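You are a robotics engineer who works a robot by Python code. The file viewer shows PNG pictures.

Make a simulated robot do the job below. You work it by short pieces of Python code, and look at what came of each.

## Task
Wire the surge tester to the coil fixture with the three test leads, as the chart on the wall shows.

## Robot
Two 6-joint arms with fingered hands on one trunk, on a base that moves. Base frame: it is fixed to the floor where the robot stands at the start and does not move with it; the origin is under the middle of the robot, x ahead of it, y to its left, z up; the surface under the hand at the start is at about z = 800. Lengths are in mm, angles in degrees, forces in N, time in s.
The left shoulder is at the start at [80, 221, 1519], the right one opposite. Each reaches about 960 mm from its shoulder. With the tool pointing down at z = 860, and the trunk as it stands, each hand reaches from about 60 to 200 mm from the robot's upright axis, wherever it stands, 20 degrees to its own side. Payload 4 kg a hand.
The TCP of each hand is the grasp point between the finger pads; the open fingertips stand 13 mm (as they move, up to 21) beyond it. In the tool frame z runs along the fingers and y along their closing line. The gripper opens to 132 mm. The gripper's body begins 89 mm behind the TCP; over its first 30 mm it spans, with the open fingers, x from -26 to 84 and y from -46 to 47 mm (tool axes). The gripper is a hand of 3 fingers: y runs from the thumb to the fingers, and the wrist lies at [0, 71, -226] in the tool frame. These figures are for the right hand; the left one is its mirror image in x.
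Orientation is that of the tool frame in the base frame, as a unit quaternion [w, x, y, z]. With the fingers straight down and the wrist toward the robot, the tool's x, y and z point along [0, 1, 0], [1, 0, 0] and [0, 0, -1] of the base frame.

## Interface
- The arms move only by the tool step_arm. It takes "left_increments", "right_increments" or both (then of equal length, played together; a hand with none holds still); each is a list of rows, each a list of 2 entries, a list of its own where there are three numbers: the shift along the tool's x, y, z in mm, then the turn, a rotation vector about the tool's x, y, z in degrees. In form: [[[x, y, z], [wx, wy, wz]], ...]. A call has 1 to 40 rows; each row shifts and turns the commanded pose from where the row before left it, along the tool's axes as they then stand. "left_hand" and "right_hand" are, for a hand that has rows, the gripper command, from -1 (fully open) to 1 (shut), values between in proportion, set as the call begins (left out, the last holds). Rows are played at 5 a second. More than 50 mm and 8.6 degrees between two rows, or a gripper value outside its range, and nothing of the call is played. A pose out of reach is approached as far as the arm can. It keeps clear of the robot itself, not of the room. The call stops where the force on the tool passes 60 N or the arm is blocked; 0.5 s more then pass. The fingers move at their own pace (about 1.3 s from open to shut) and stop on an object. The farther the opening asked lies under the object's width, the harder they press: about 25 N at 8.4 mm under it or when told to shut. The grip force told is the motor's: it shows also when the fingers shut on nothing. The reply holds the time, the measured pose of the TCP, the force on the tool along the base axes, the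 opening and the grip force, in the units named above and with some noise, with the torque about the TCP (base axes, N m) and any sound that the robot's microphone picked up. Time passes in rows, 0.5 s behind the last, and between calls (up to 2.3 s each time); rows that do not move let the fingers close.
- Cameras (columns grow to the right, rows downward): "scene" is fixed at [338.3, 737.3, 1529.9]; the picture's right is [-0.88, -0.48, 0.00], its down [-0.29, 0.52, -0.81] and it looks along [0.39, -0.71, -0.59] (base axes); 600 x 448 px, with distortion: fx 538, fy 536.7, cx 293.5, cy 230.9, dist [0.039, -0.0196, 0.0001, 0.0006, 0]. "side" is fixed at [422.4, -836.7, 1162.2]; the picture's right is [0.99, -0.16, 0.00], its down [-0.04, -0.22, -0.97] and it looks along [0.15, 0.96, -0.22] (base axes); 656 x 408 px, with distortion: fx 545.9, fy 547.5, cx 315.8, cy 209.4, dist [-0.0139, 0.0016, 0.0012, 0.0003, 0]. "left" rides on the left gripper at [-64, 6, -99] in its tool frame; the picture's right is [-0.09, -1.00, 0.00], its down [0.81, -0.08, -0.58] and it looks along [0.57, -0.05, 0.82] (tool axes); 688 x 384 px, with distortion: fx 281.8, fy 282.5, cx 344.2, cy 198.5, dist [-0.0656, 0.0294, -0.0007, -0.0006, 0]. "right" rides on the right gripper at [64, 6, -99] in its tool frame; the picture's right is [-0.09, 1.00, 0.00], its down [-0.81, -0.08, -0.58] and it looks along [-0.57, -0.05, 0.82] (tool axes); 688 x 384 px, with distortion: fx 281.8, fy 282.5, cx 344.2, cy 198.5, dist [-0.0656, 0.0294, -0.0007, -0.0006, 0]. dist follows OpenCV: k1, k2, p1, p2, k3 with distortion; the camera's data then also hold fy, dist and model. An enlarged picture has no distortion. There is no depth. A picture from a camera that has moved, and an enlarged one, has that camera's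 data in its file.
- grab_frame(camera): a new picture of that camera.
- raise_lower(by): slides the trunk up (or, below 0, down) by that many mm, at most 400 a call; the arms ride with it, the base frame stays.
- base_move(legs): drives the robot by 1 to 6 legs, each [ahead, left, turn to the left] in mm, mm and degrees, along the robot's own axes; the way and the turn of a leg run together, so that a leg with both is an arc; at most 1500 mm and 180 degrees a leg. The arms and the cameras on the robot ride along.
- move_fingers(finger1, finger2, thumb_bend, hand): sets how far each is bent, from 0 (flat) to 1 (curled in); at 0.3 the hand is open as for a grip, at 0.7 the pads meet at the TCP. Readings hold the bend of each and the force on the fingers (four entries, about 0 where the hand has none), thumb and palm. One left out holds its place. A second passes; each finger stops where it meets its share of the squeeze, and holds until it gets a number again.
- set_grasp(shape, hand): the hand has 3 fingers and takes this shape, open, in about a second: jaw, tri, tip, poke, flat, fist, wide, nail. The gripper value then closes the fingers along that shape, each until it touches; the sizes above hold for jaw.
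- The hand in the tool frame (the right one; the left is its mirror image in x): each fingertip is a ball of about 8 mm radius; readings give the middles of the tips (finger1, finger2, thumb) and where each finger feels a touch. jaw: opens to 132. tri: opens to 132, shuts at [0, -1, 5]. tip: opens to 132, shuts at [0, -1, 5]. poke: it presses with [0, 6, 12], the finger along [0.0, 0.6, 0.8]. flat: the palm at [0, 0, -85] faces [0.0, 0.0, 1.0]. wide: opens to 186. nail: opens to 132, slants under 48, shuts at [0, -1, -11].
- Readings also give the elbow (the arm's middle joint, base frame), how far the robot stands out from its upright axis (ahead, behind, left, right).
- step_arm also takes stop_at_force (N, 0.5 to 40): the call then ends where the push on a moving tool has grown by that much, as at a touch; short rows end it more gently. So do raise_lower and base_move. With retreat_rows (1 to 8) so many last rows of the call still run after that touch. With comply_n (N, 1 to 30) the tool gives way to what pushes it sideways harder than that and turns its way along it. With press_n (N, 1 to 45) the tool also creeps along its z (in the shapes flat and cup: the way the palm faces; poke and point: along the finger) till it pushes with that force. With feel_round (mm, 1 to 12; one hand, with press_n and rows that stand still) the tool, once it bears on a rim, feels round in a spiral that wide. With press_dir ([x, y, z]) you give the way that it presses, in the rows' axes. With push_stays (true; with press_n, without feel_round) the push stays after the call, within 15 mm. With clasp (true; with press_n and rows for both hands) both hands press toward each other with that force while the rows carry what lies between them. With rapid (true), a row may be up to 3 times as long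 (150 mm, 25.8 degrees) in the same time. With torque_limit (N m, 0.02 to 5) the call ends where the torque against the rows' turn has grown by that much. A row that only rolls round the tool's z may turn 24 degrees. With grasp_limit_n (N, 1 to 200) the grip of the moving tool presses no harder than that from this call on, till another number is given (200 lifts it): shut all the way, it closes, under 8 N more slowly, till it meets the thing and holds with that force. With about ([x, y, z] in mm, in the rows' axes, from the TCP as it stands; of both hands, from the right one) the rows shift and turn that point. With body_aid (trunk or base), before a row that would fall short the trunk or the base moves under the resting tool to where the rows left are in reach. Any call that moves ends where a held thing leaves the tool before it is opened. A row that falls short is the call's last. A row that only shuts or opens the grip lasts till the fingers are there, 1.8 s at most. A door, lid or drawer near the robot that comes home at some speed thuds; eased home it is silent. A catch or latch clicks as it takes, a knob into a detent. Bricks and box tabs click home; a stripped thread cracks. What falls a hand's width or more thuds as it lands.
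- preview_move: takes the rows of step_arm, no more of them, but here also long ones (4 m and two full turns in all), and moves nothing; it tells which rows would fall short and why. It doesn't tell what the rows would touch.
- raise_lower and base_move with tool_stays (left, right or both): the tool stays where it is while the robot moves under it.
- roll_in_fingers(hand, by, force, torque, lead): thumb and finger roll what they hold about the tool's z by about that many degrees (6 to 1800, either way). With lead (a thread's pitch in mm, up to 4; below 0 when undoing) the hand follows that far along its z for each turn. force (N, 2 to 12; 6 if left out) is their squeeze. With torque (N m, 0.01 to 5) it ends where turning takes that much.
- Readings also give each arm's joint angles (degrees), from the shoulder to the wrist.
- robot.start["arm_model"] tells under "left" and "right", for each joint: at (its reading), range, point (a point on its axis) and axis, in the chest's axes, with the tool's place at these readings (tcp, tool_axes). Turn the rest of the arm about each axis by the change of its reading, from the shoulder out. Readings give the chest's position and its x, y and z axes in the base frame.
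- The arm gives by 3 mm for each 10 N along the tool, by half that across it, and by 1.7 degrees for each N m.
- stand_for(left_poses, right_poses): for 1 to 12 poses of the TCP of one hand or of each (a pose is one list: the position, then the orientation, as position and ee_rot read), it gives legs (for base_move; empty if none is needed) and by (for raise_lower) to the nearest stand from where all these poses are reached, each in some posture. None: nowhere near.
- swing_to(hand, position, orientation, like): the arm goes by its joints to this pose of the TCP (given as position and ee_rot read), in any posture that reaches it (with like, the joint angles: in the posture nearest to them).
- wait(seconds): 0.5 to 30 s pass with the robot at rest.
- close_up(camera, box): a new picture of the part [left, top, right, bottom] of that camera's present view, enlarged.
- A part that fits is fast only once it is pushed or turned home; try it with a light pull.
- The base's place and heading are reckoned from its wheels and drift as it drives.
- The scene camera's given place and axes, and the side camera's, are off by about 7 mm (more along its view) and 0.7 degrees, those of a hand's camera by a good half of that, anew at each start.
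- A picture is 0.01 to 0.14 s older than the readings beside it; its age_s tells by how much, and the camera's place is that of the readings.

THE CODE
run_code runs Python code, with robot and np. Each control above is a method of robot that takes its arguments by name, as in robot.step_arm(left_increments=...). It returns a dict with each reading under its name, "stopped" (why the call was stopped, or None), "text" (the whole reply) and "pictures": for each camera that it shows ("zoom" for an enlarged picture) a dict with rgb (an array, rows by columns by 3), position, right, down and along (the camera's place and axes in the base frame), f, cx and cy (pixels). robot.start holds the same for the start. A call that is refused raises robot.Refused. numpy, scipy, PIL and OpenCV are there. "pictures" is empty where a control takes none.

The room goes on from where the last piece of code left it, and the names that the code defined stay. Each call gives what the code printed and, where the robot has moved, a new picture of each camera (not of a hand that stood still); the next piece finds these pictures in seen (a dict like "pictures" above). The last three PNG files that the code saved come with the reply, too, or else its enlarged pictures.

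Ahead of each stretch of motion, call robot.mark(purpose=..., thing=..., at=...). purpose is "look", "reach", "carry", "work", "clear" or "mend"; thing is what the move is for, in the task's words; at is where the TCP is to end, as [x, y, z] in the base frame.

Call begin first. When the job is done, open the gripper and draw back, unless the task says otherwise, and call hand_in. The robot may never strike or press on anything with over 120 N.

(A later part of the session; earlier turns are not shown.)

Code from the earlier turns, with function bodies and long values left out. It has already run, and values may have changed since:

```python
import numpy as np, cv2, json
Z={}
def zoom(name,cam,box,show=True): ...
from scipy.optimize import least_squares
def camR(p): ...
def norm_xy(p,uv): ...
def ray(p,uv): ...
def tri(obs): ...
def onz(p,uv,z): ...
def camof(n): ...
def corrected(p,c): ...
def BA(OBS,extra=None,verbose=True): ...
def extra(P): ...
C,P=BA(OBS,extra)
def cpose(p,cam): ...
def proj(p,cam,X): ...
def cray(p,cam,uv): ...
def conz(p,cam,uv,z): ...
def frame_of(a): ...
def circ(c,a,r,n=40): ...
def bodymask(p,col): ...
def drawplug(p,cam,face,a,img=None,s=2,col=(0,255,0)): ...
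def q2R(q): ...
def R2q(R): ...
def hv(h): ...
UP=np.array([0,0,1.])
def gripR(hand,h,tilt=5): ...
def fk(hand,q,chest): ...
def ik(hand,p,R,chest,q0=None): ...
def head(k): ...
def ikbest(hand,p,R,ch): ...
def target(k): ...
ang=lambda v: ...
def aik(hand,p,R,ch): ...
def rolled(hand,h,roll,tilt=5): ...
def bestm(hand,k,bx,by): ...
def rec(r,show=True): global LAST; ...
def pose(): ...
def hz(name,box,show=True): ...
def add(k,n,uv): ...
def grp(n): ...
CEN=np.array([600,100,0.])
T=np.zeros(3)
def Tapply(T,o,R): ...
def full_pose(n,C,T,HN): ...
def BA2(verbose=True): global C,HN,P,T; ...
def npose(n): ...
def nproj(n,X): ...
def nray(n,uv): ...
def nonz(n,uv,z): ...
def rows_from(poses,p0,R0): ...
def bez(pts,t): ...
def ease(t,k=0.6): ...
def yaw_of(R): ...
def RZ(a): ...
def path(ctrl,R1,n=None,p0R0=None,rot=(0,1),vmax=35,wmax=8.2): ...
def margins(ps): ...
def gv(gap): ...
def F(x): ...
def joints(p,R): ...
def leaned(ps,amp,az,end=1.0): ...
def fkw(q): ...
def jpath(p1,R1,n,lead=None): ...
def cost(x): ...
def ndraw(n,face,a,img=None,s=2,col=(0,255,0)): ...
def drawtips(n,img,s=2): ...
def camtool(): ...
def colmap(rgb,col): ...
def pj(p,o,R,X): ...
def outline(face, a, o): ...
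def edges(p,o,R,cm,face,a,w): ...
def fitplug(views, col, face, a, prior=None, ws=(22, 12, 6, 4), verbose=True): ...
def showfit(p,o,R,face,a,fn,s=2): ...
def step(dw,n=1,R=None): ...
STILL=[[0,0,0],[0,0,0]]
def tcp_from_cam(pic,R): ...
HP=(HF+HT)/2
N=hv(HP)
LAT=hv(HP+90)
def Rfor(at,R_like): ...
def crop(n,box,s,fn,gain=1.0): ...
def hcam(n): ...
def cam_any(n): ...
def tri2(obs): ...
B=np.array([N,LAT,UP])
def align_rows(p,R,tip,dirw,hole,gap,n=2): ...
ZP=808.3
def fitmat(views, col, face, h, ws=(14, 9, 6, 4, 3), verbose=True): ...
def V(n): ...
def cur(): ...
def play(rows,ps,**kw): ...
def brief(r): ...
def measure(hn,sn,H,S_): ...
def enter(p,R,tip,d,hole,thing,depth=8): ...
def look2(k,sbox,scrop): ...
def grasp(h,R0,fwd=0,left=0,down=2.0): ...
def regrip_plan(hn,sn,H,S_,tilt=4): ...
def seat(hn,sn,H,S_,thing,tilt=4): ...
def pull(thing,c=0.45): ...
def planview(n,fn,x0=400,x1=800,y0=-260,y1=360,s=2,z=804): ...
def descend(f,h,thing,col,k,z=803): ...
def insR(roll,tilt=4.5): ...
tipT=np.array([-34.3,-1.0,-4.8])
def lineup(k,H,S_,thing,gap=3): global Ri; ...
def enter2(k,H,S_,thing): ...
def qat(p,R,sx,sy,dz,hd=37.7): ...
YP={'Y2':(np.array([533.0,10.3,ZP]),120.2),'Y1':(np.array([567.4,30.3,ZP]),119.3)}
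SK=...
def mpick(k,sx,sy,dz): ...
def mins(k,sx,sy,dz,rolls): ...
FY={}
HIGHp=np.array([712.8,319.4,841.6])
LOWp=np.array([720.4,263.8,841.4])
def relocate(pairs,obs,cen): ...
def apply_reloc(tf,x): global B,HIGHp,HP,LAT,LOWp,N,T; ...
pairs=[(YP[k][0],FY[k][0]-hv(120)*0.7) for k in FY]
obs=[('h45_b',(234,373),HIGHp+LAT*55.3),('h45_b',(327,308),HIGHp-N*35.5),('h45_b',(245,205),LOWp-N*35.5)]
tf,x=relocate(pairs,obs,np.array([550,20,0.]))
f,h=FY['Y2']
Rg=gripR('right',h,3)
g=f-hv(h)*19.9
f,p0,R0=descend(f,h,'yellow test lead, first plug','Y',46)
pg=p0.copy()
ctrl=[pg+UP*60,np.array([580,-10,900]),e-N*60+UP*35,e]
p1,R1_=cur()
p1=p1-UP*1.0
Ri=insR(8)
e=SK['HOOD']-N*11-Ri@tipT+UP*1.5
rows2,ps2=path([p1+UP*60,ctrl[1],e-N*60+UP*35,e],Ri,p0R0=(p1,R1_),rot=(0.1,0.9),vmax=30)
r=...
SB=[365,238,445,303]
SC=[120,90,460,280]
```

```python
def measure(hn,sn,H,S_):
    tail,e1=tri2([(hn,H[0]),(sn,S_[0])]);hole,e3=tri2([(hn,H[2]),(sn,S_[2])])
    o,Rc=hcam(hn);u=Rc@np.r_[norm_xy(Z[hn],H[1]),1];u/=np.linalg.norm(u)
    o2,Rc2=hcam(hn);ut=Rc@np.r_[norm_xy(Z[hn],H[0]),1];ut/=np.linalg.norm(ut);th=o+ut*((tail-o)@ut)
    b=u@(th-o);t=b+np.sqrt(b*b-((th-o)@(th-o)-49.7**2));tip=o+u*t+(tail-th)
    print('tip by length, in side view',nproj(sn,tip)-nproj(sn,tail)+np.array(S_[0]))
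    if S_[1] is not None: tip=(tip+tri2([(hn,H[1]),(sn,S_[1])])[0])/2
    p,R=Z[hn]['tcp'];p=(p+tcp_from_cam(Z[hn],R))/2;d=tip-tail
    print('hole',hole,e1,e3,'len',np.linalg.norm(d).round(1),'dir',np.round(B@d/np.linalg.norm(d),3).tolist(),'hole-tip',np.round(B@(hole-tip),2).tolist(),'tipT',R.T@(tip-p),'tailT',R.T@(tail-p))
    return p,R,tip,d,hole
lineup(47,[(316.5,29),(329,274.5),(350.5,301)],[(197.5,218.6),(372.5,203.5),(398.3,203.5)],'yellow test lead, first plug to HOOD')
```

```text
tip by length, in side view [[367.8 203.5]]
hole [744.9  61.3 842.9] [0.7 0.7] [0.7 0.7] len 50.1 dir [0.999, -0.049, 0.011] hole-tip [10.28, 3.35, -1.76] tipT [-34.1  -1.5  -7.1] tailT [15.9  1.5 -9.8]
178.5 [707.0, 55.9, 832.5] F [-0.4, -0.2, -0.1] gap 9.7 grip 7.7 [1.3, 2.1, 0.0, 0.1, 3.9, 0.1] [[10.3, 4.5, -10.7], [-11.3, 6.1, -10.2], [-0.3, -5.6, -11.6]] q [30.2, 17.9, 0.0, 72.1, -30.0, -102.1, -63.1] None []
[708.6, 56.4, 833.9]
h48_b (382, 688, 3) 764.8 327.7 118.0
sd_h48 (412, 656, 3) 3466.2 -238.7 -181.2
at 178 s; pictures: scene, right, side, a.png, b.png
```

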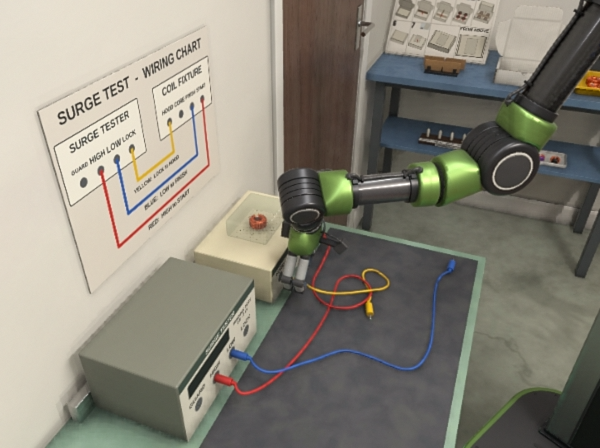

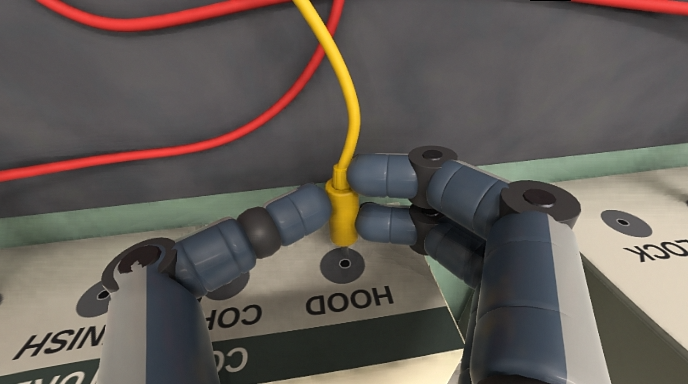

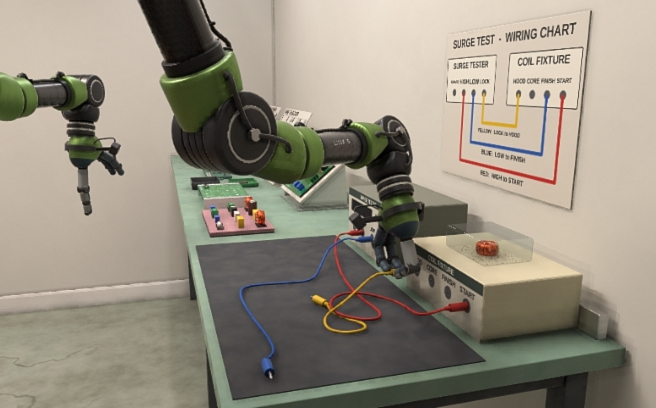

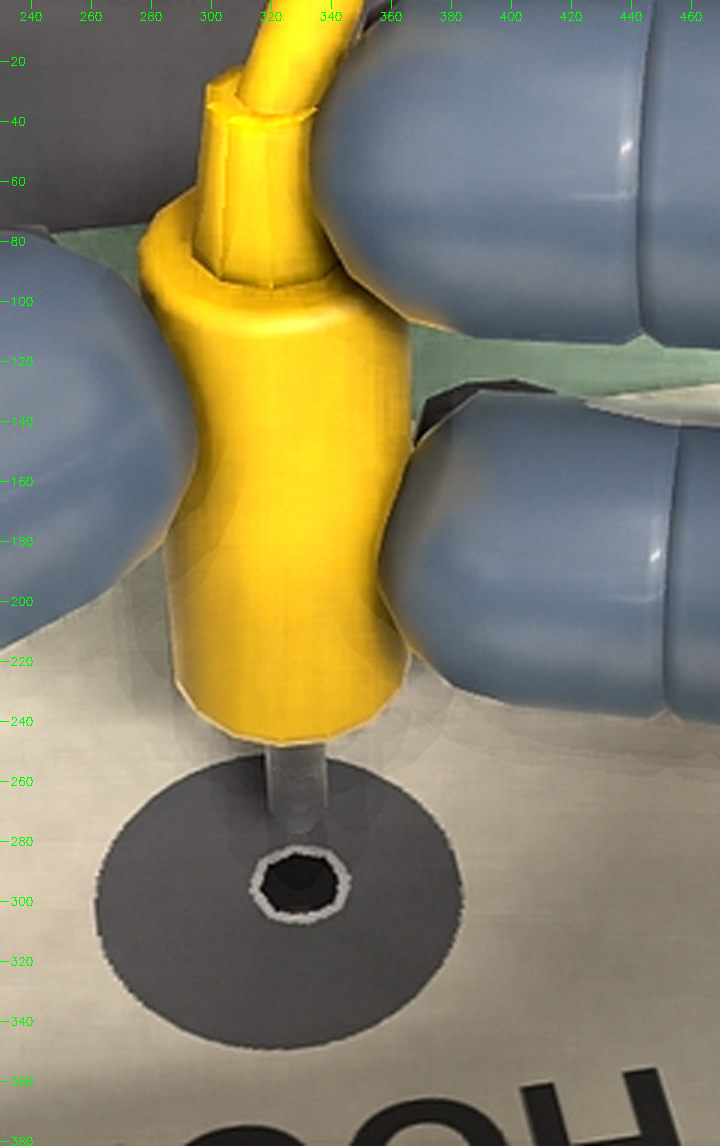

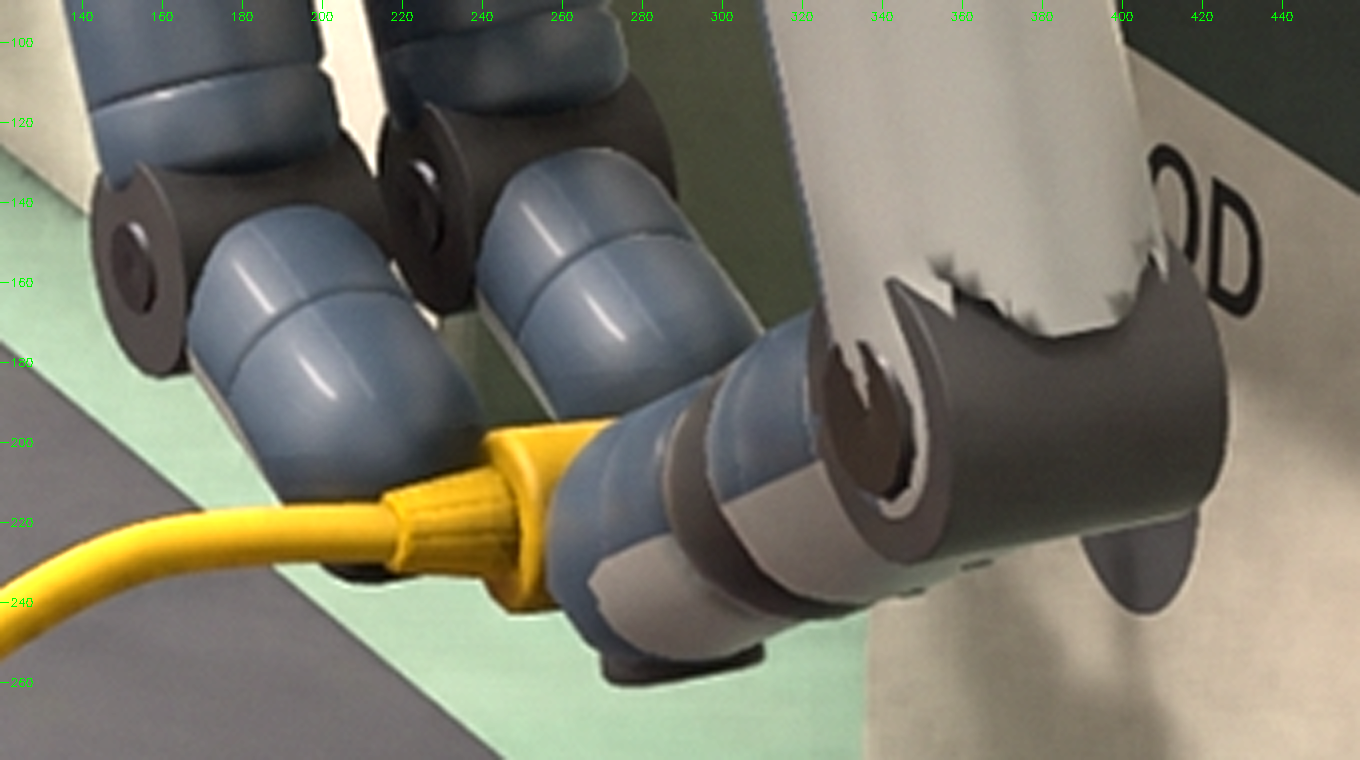

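```python
enter2(48,[(316.5,29),(329,274.5),(329.5,294)],[(217.7,222.2),None,(398.3,203.5)],'yellow test lead, first plug into HOOD')
```

```text
tip by length, in side view [[383.4 207. ]]
hole [744.8  61.3 842.6] [0.5 0.5] [0.5 0.5] len 49.7 dir [1.0, 0.001, -0.003] hole-tip [4.19, -0.27, 0.85] tipT [-33.8  -1.4  -7.4] tailT [ 15.8   1.6 -10.1]
180.5 [714.2, 57.2, 834.1] F [-1.7, -0.1, 0.3] gap 9.5 grip 7.5 [2.1, 2.6, 0.0, 0.1, 4.4, 0.1] [[9.4, 4.9, -9.8], [-10.9, 7.6, -10.2], [0.5, -4.8, -11.4]] q [30.8, 18.9, 0.0, 71.0, -30.1, -101.7, -63.6] None []
in by 3.9
181.6 [717.2, 57.7, 836.2] F [-5.2, -1.1, 0.7] gap 9.4 grip 7.5 [3.4, 2.4, 0.0, 0.0, 4.6, 0.1] [[8.2, 6.0, -8.7], [-11.0, 6.8, -9.0], [-0.3, -5.5, -11.4]] q [30.9, 19.4, 0.0, 70.3, -30.1, -101.6, -63.7] None []
h49_b (382, 688, 3) 764.8 327.7 118.0
sd_h49 (412, 656, 3) 3466.2 -238.7 -181.2
at 182 s; pictures: scene, right, side, a.png, b.png
```

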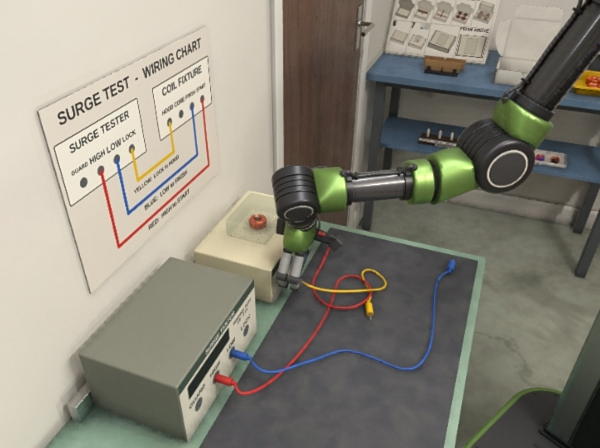

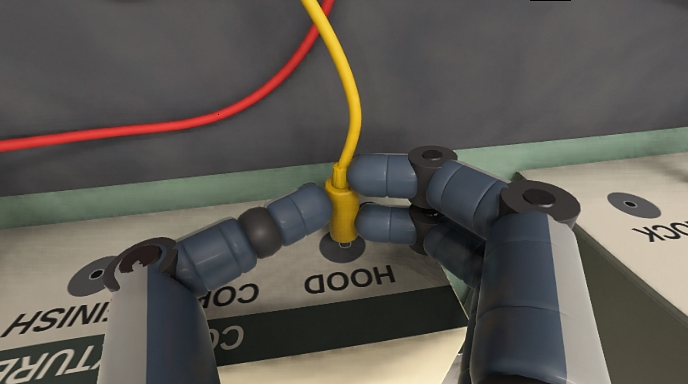

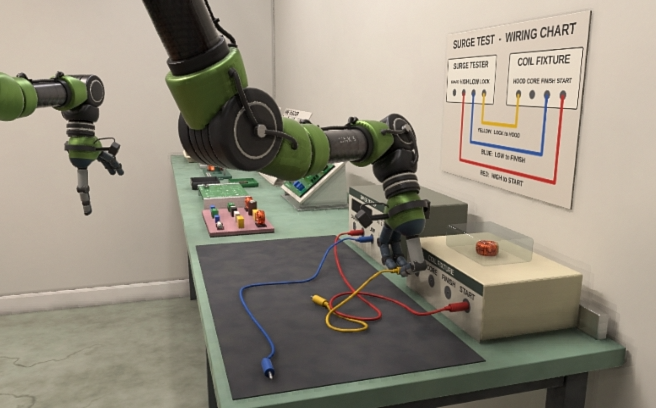

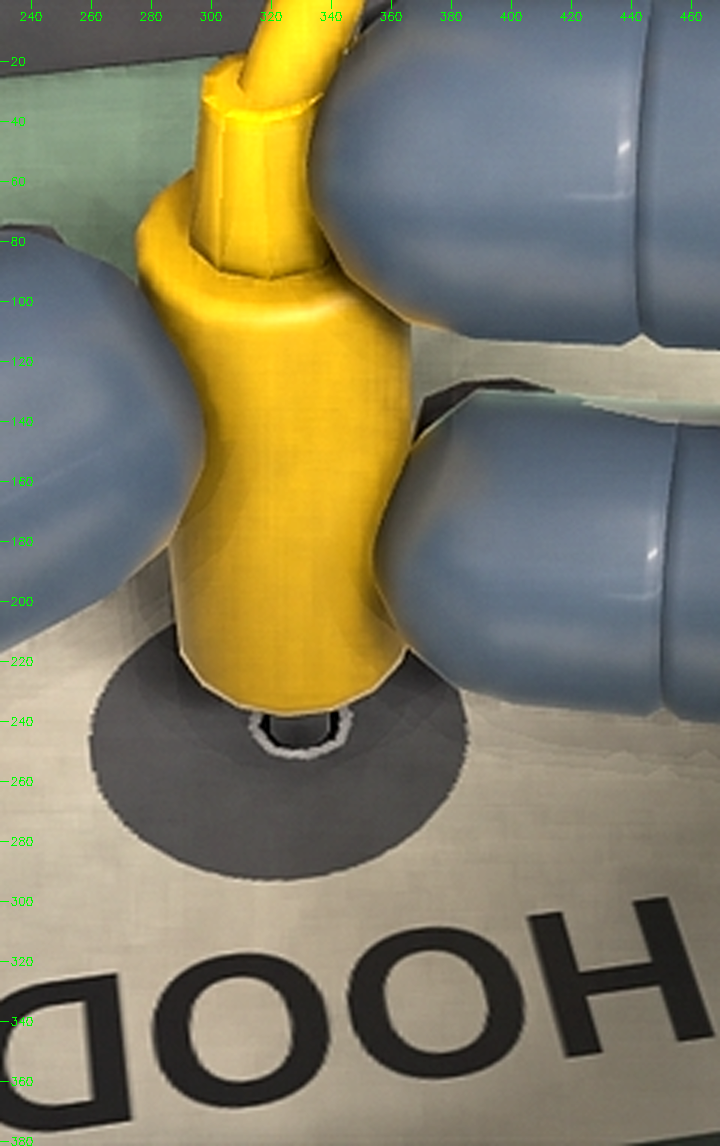

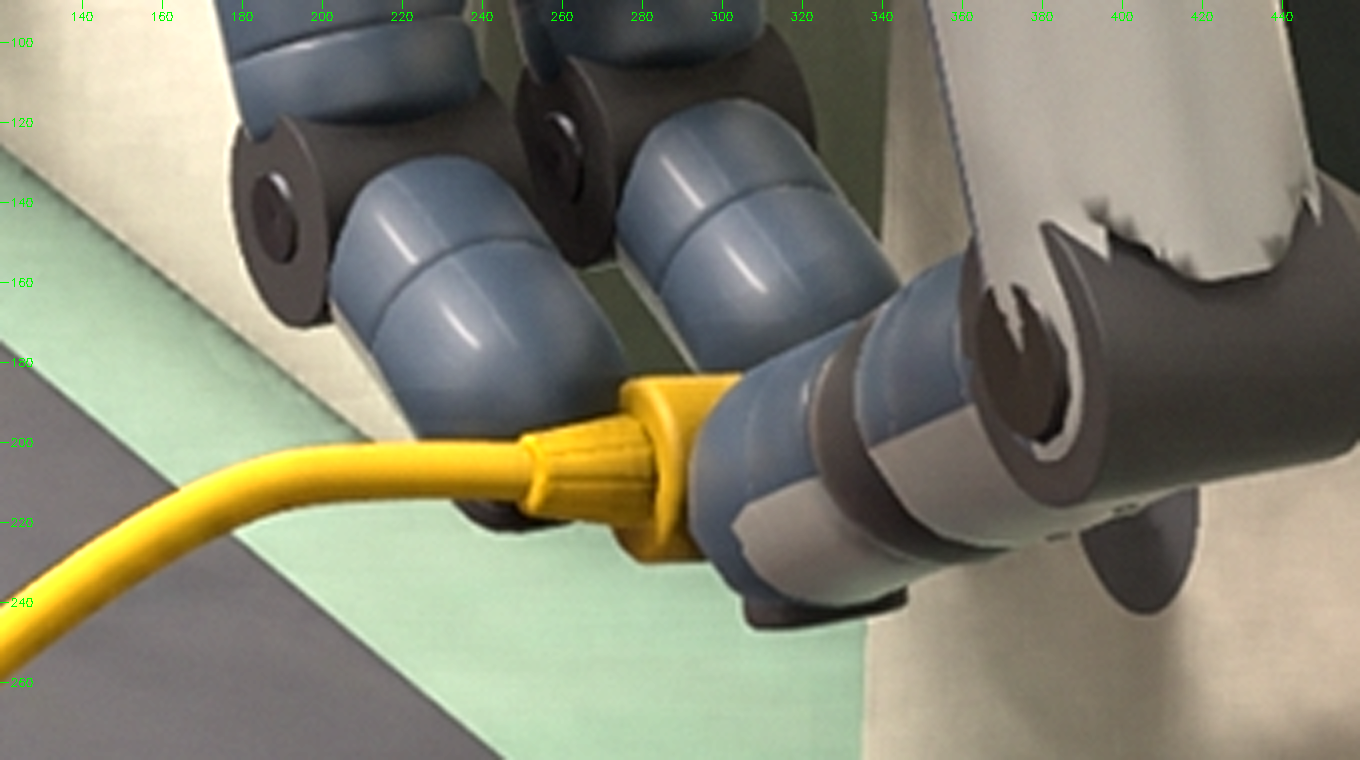

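```python
p,R=cur()
print(p,N,UP)
robot.mark(purpose='work',thing='yellow lead plug into HOOD',at=list(map(float,p+N*15-UP*2)))
r=robot.step_arm(right_increments=step(-UP*2,1,R)+step(N*15,8,R), right_hand=1, grasp_limit_n=16, stop_at_force=20)
rec(r,False); brief(r)
print(r['text'][:1500])
import inspect
```

```text
[717.8  57.7 836.7] [1.  0.2 0. ] [0. 0. 1.]
184.0 [728.2, 61.7, 834.1] F [-15.0, -2.6, 1.4] gap 7.4 grip 16.0 [10.4, 5.7, 0.0, 0.0, 10.0, 0.1] [[8.0, 8.2, -9.9], [-10.6, 5.6, -9.0], [0.2, -5.0, -10.5]] q [31.5, 21.6, 0.0, 66.7, -30.1, -100.0, -63.6] None ['heard: snap']
time: 184.0
left_position: [101.3, 521.6, 918.4]
left_ee_rot: [0.041, 0.159, 0.956, 0.243]
left_contact_force: [-0.1, 0.3, 1.2]
left_wrist_torque: [-0.01, 0.01, 0.01]
left_finger_gap: 132.2
left_grip_force: 0.2
left_shape: jaw
left_bend: [0.3, 0.3, 0.3]
left_finger forces: [0.0, 0.0, 0.1, 0.1, 0.0, 0.0]
left_fingertips: [[-12.0, 73.6, 5.9], [12.4, 73.9, 4.5], [0.0, -75.3, 4.0]]
left_joint angles: [0.0, 37.0, 0.0, 55.7, 0.0, -104.1, 0.0]
left_elbow: [-23.2, 149.2, 1174.0]
right_position: [728.2, 61.7, 834.1]
right_ee_rot: [0.024, -0.106, 0.992, 0.071]
right_contact_force: [-15.0, -2.6, 1.4]
right_wrist_torque: [0.04, -0.16, 0.07]
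right_finger_gap: 7.4
right_grip_force: 16.0
right_shape: nail
right_bend: [0.73, 0.73, 0.56]
right_finger forces: [10.4, 5.7, 0.0, 0.0, 10.0, 0.1]
right_fingertips: [[11.8, 12.3, -11.4], [-11.6, 11.7, -11.5], [0.2, -11.0, -14.2]]
right_touch: [[8.0, 8.2, -9.9], [-10.6, 5.6, -9.0], [0.2, -5.0, -10.5]]
right_joint angles: [31.5, 21.6, 0.0, 66.7, -30.1, -100.0, -63.6]
right_elbow: [444.6, -124.7, 1114.6]
right joints allow a turn about the tool's z of: [60.0, -100.0]
trunk travel left (down, up): [-703.0, 137.0]
robot x, y, heading: [77.2, -237.4, 71.2]
stands out: [806.0, 290.0, 294.0, 567.0]
chest position: [76.1, -234.8, 1450.5]
chest axes: [[0.3231, 0.9464, -0.002], [-0.9464, 0.3231, -0.0013], [-0.0005, 0.0023, 1.0]]
heard: snap
at 184 s; pictures: scene, right, side
```

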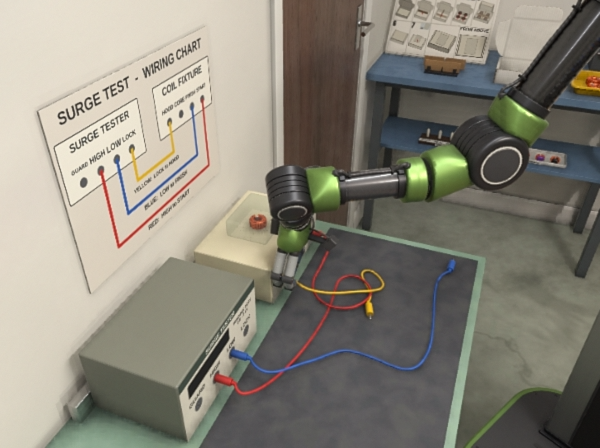

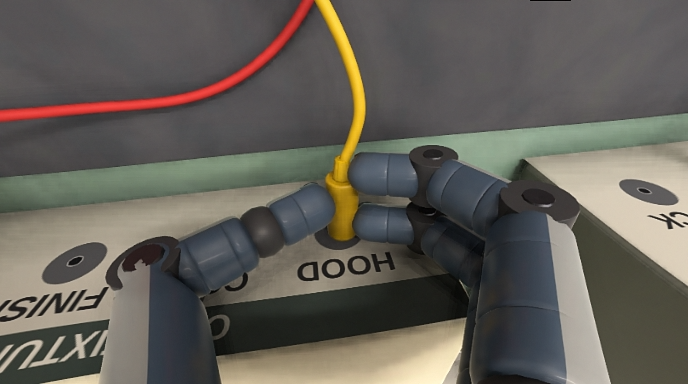

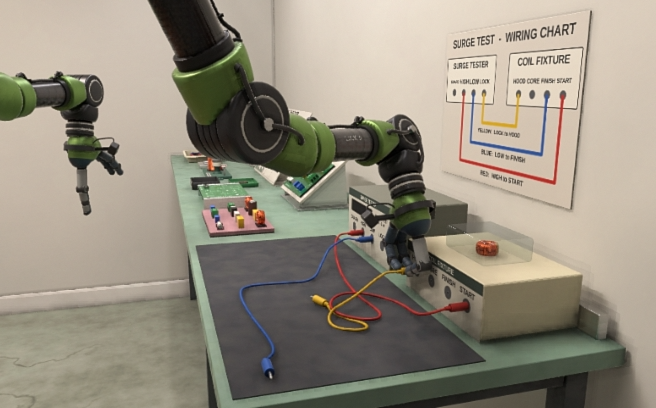

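```python
r=pull('yellow lead plug in HOOD',0.4)
hz('h50_b',[300,155,400,295],False);crop('h50_b',[230,0,470,382],3,'a.png',1.4)
zoom('sd_h50','side',SB,False);crop('sd_h50',SC,4,'b.png',1.5)
print(SB,SC)
```

```text
185.9 [727.8, 60.6, 833.7] F [6.2, 1.5, 2.1] gap 6.9 grip 16.2 [7.1, 8.8, 0.0, 0.0, 12.0, 0.1] [[8.6, 7.4, -7.5], [-10.7, 7.0, -8.2], [-0.1, -5.1, -10.9]] q [31.3, 20.6, 0.0, 68.4, -30.1, -100.4, -63.4] None []
h50_b (382, 688, 3) 764.8 327.7 118.0
sd_h50 (412, 656, 3) 3466.2 -238.7 -181.2
[365, 238, 445, 303] [120, 90, 460, 280]
at 186 s; pictures: scene, side, a.png, b.png
```

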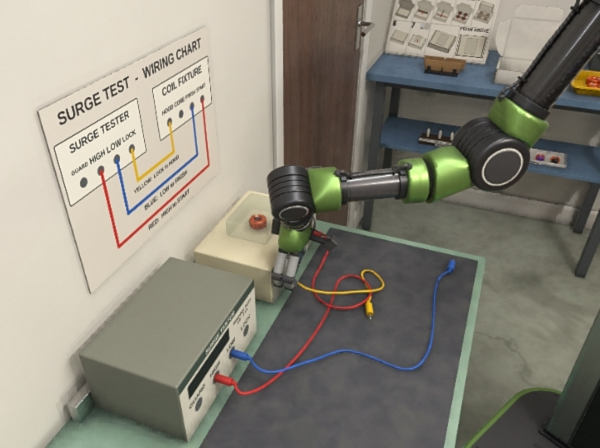

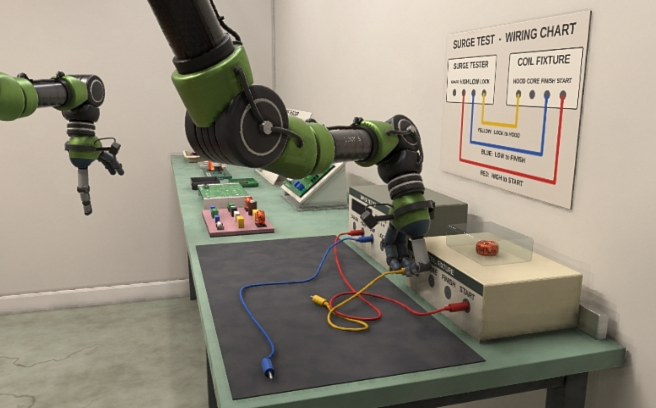

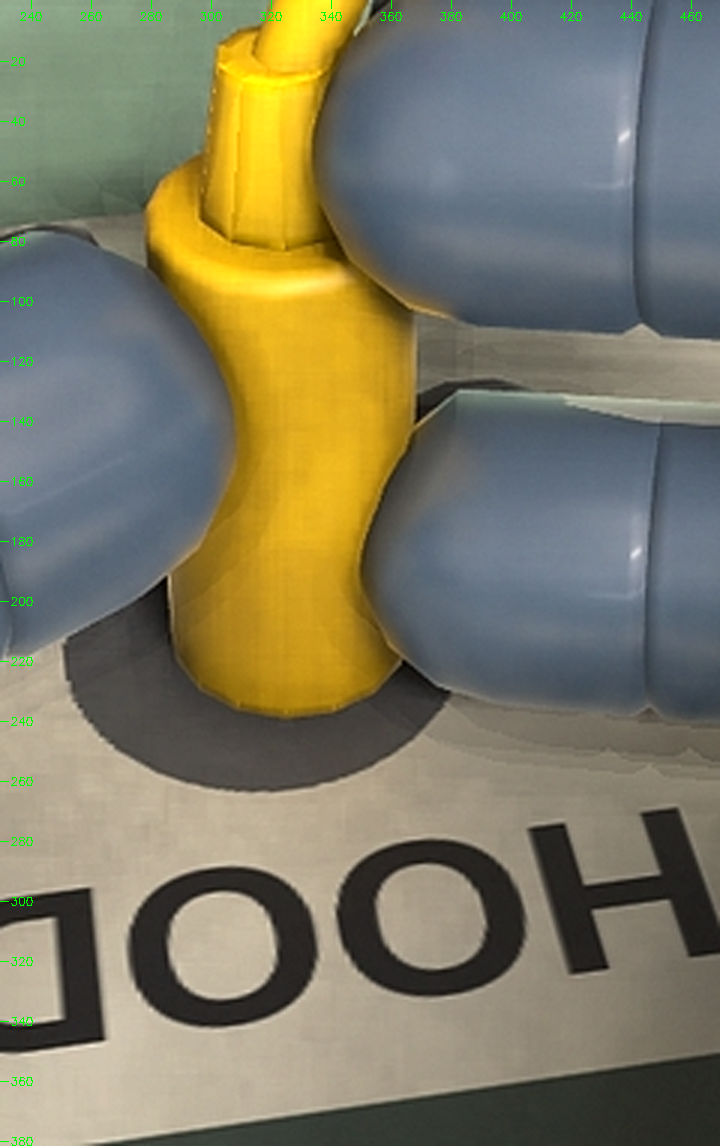

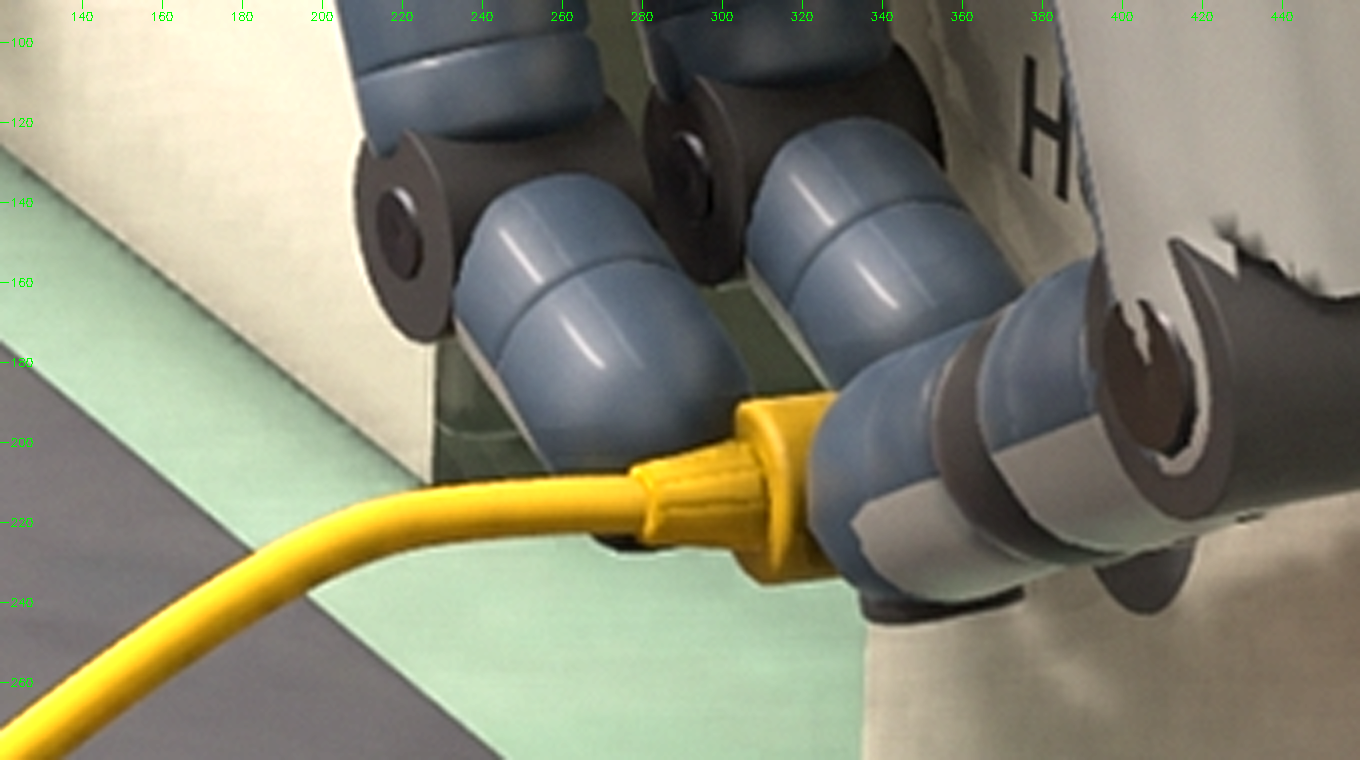

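```python
zoom('sc_y51','scene',[320,260,400,330],False)
zoom('sd_y51','side',[290,275,385,340],False)
print([k for k in Z if k.startswith('sc_')][-6:])
for n in ('sc_y51','sd_y51'):
    print(n,nproj(n,np.array([562,35.4,ZP])))
f,h=fitmat([V('sc_y51'),V('sd_y51')],'Y',np.array([562,35.4,ZP]),119)
showfit(*V('sc_y51'),f,hv(h),'a.png');showfit(*V('sd_y51'),f,hv(h),'b.png')
planview('sc_y51','c.png',x0=500,x1=700,y0=-110,y1=100,s=4)
```

```text
sc_y51 (447, 600, 3) 3430.7 -123.3 -185.9
sd_y51 (412, 656, 3) 3466.2 190.1 -415.5
['sc_h19', 'sc_h21', 'sc_r2', 'sc_h25', 'sc_h35', 'sc_y51']
sc_y51 [[364.5 341. ]]
sd_y51 [[185.8 147.6]]
mat fit [562.2, 35.94, 119.79] [57, 73] 0.94
at 186 s; pictures: a.png, b.png, c.png
```

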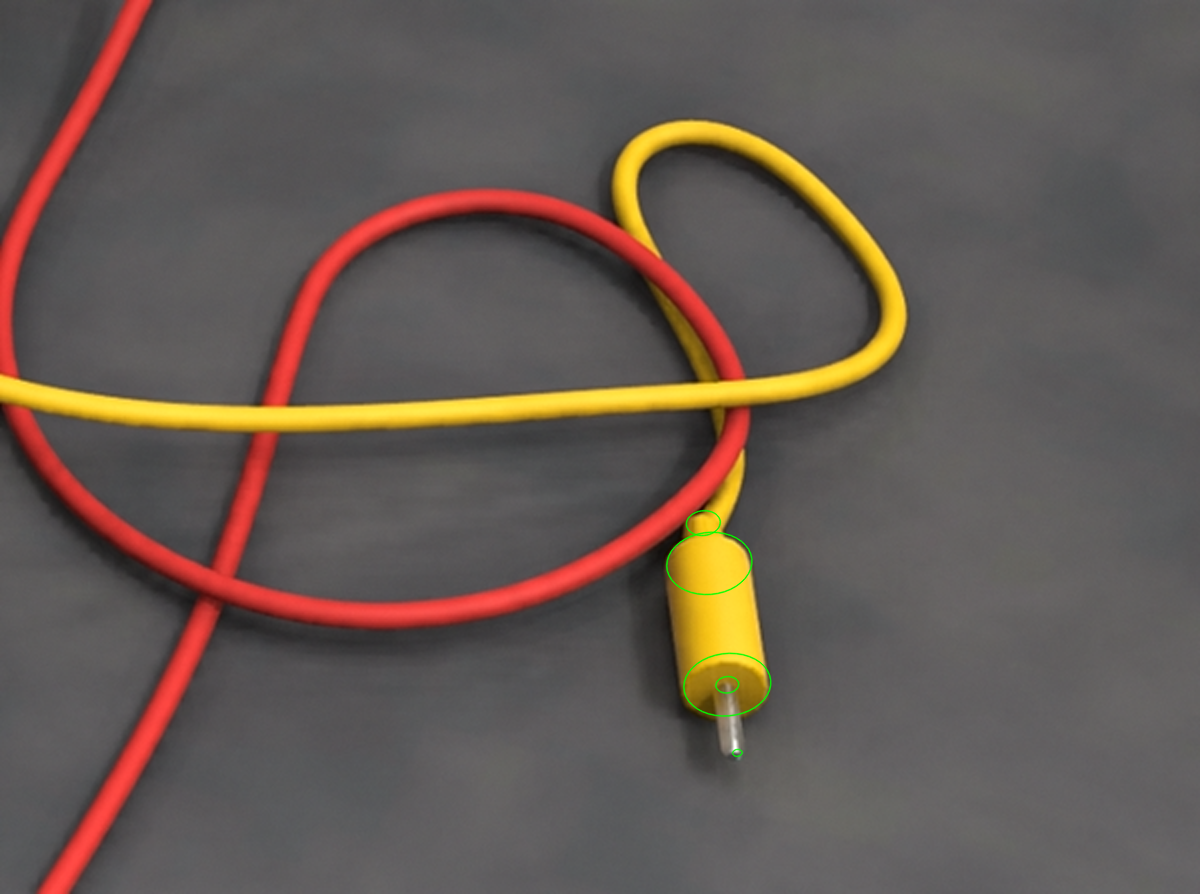

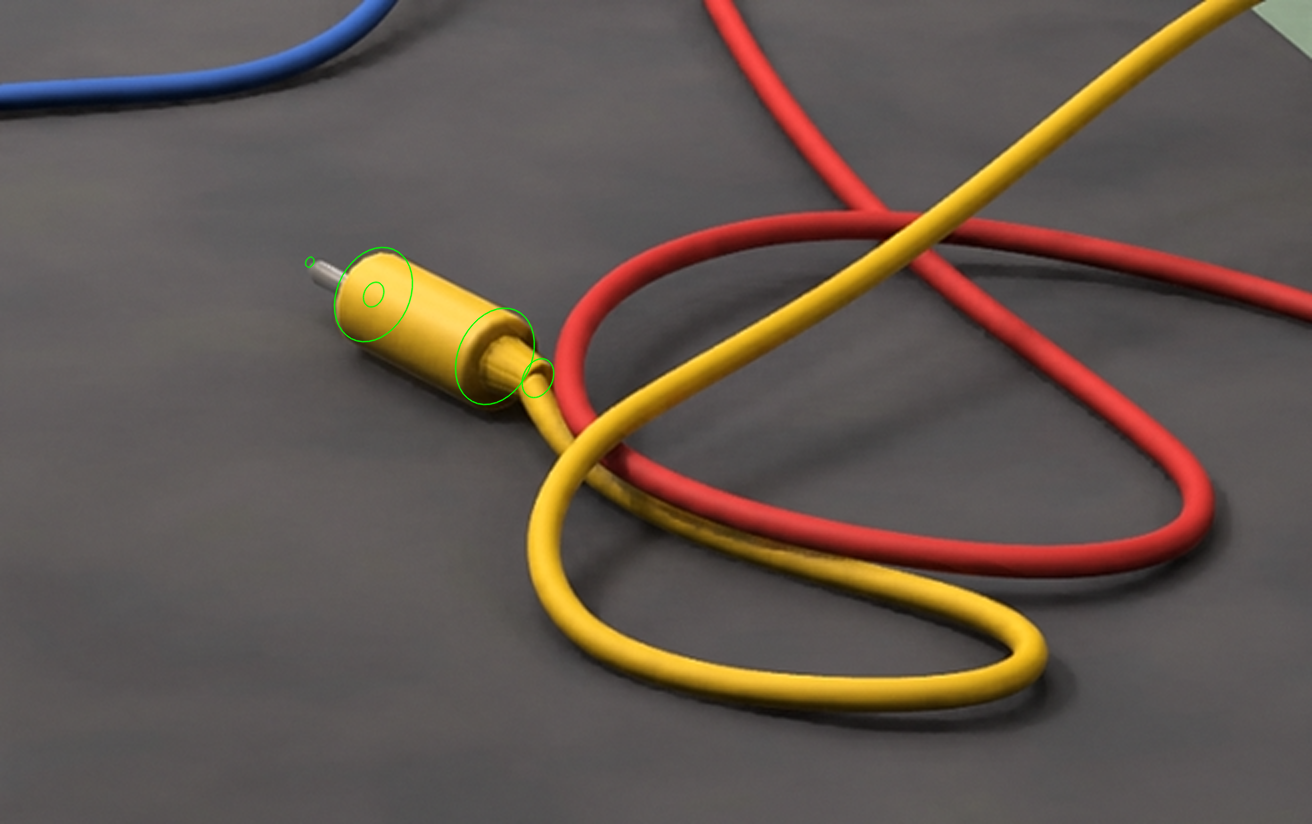

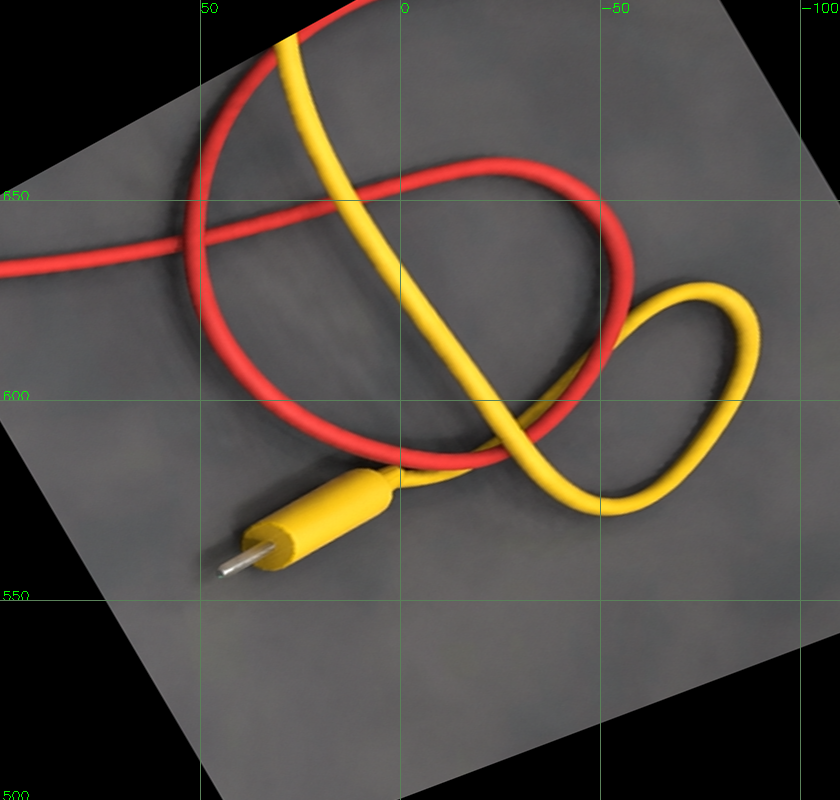

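```python
fY,hY=f.copy(),h
p,R=pose();print(F(p))
p1=p+UP*30-N*3
g=fY-hv(hY)*(19.9-16);g[2]=826
Rg=gripR('right',hY,3)
rows,ps=path([p1+UP*25-N*15,np.array([g[0]+30,g[1]+5,885]),np.array([g[0],g[1],870]),g],Rg,p0R0=(p1,R),rot=(0.1,0.95))
print(len(rows),margins(ps))
for q in ps: print(F(q[0]),round(yaw_of(q[1])))
pre=[STILL]*2+step(p1-p,3,R)
print(robot.preview_move(right_increments=pre+rows)['text'])
# insertion at LOCK
for roll in (10,15,20,25):
    Ri=insR(roll);e=np.array(SK['LOCK'])-N*11-Ri@tipT+UP*1.5
    print(roll,F(e),margins([(e,Ri),(e+N*25,Ri),(e+N*25+UP*30,Ri)]))
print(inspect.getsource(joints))
g2=fY-hv(hY)*19.9;g2[2]=800
print(margins([(g2,Rg)]),joints([(g2,Rg)]) if True else None)
```

```text
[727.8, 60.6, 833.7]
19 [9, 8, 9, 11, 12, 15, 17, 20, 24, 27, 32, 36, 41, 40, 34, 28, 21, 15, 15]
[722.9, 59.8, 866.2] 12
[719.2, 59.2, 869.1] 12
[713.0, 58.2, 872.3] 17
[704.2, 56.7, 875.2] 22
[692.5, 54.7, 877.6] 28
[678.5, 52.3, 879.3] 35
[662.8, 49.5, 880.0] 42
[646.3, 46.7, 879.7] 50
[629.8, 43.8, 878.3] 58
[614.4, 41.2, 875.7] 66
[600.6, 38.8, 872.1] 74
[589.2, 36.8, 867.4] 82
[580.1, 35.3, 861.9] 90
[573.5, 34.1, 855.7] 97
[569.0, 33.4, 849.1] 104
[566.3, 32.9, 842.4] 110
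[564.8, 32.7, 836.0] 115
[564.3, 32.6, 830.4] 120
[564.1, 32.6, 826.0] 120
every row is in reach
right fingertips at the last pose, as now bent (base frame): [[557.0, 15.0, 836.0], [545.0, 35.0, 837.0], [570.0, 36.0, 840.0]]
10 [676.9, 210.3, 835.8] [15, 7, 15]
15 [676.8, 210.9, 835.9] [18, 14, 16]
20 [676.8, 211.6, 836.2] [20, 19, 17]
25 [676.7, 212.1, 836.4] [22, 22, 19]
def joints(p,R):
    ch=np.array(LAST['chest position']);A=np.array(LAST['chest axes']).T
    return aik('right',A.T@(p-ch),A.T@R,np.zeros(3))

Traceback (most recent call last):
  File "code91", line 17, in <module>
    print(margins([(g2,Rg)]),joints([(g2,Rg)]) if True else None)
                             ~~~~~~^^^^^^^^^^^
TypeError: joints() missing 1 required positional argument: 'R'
at 186 s; pictures: scene, side
```

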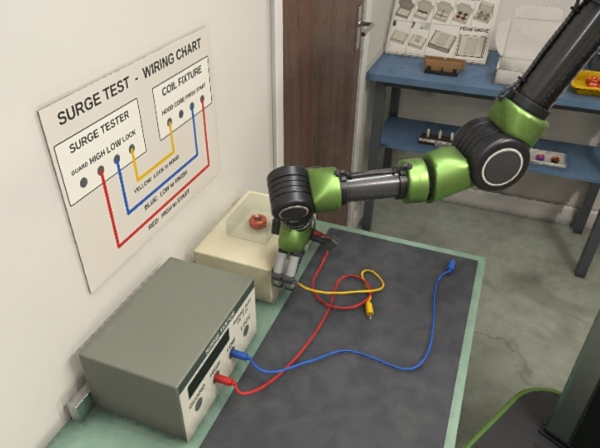

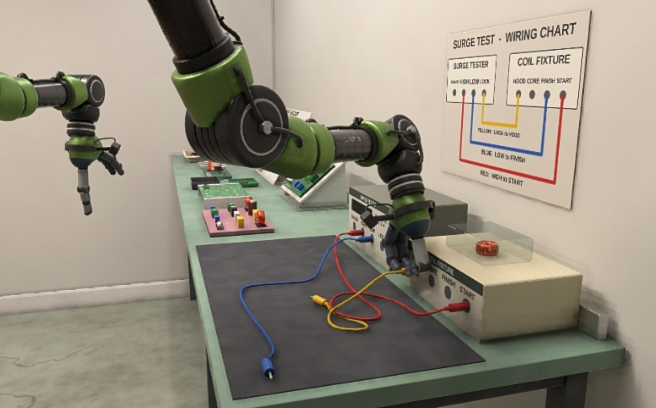

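```python
robot.mark(purpose='clear',thing='yellow lead plug in HOOD',at=F(p1))
r=rec(robot.step_arm(right_increments=pre,right_hand=gv(21)),False);brief(r)
robot.mark(purpose='reach',thing='yellow lead, free plug',at=F(g))
rows,ps=path([p1+UP*25-N*15,np.array([g[0]+30,g[1]+5,885]),np.array([g[0],g[1],870]),g],Rg,rot=(0.1,0.95))
r=play(rows+[STILL],ps);brief(r)
hz('h52_a',[230,80,470,290],False)
f,h=fitmat([V('h52_a')],'Y',fY,hY);showfit(*V('h52_a'),f,hv(h),'a.png')
zoom('sd_y52','side',[290,265,385,330],False);showfit(*V('sd_y52'),f,hv(h),'b.png')
zoom('sd_h52','side',SB,False);crop('sd_h52',SC,4,'c.png',1.5)
```

```text
188.5 [721.6, 59.4, 862.7] F [0.1, 0.0, -0.1] gap 22.6 grip 0.1 [0.0, 0.0, 0.0, 0.1, 0.0, 0.0] None q [31.1, 19.3, 0.0, 75.2, -30.7, -105.4, -66.1] None []
192.9 [563.8, 33.2, 827.0] F [0.4, -0.7, -0.1] gap 22.6 grip 0.1 [0.0, 0.1, 0.0, 0.1, 0.0, 0.0] None q [22.9, -13.4, 0.0, 105.8, -11.7, -53.6, -156.9] None []
h52_a (382, 688, 3) 503.9 332.9 215.6
mat fit [562.74, 36.5, 119.89] [70] 0.76
sd_y52 (412, 656, 3) 3466.2 190.1 -352.1
sd_h52 (412, 656, 3) 3466.2 -238.7 -181.2
at 193 s; pictures: scene, right, side, a.png, b.png, c.png
```

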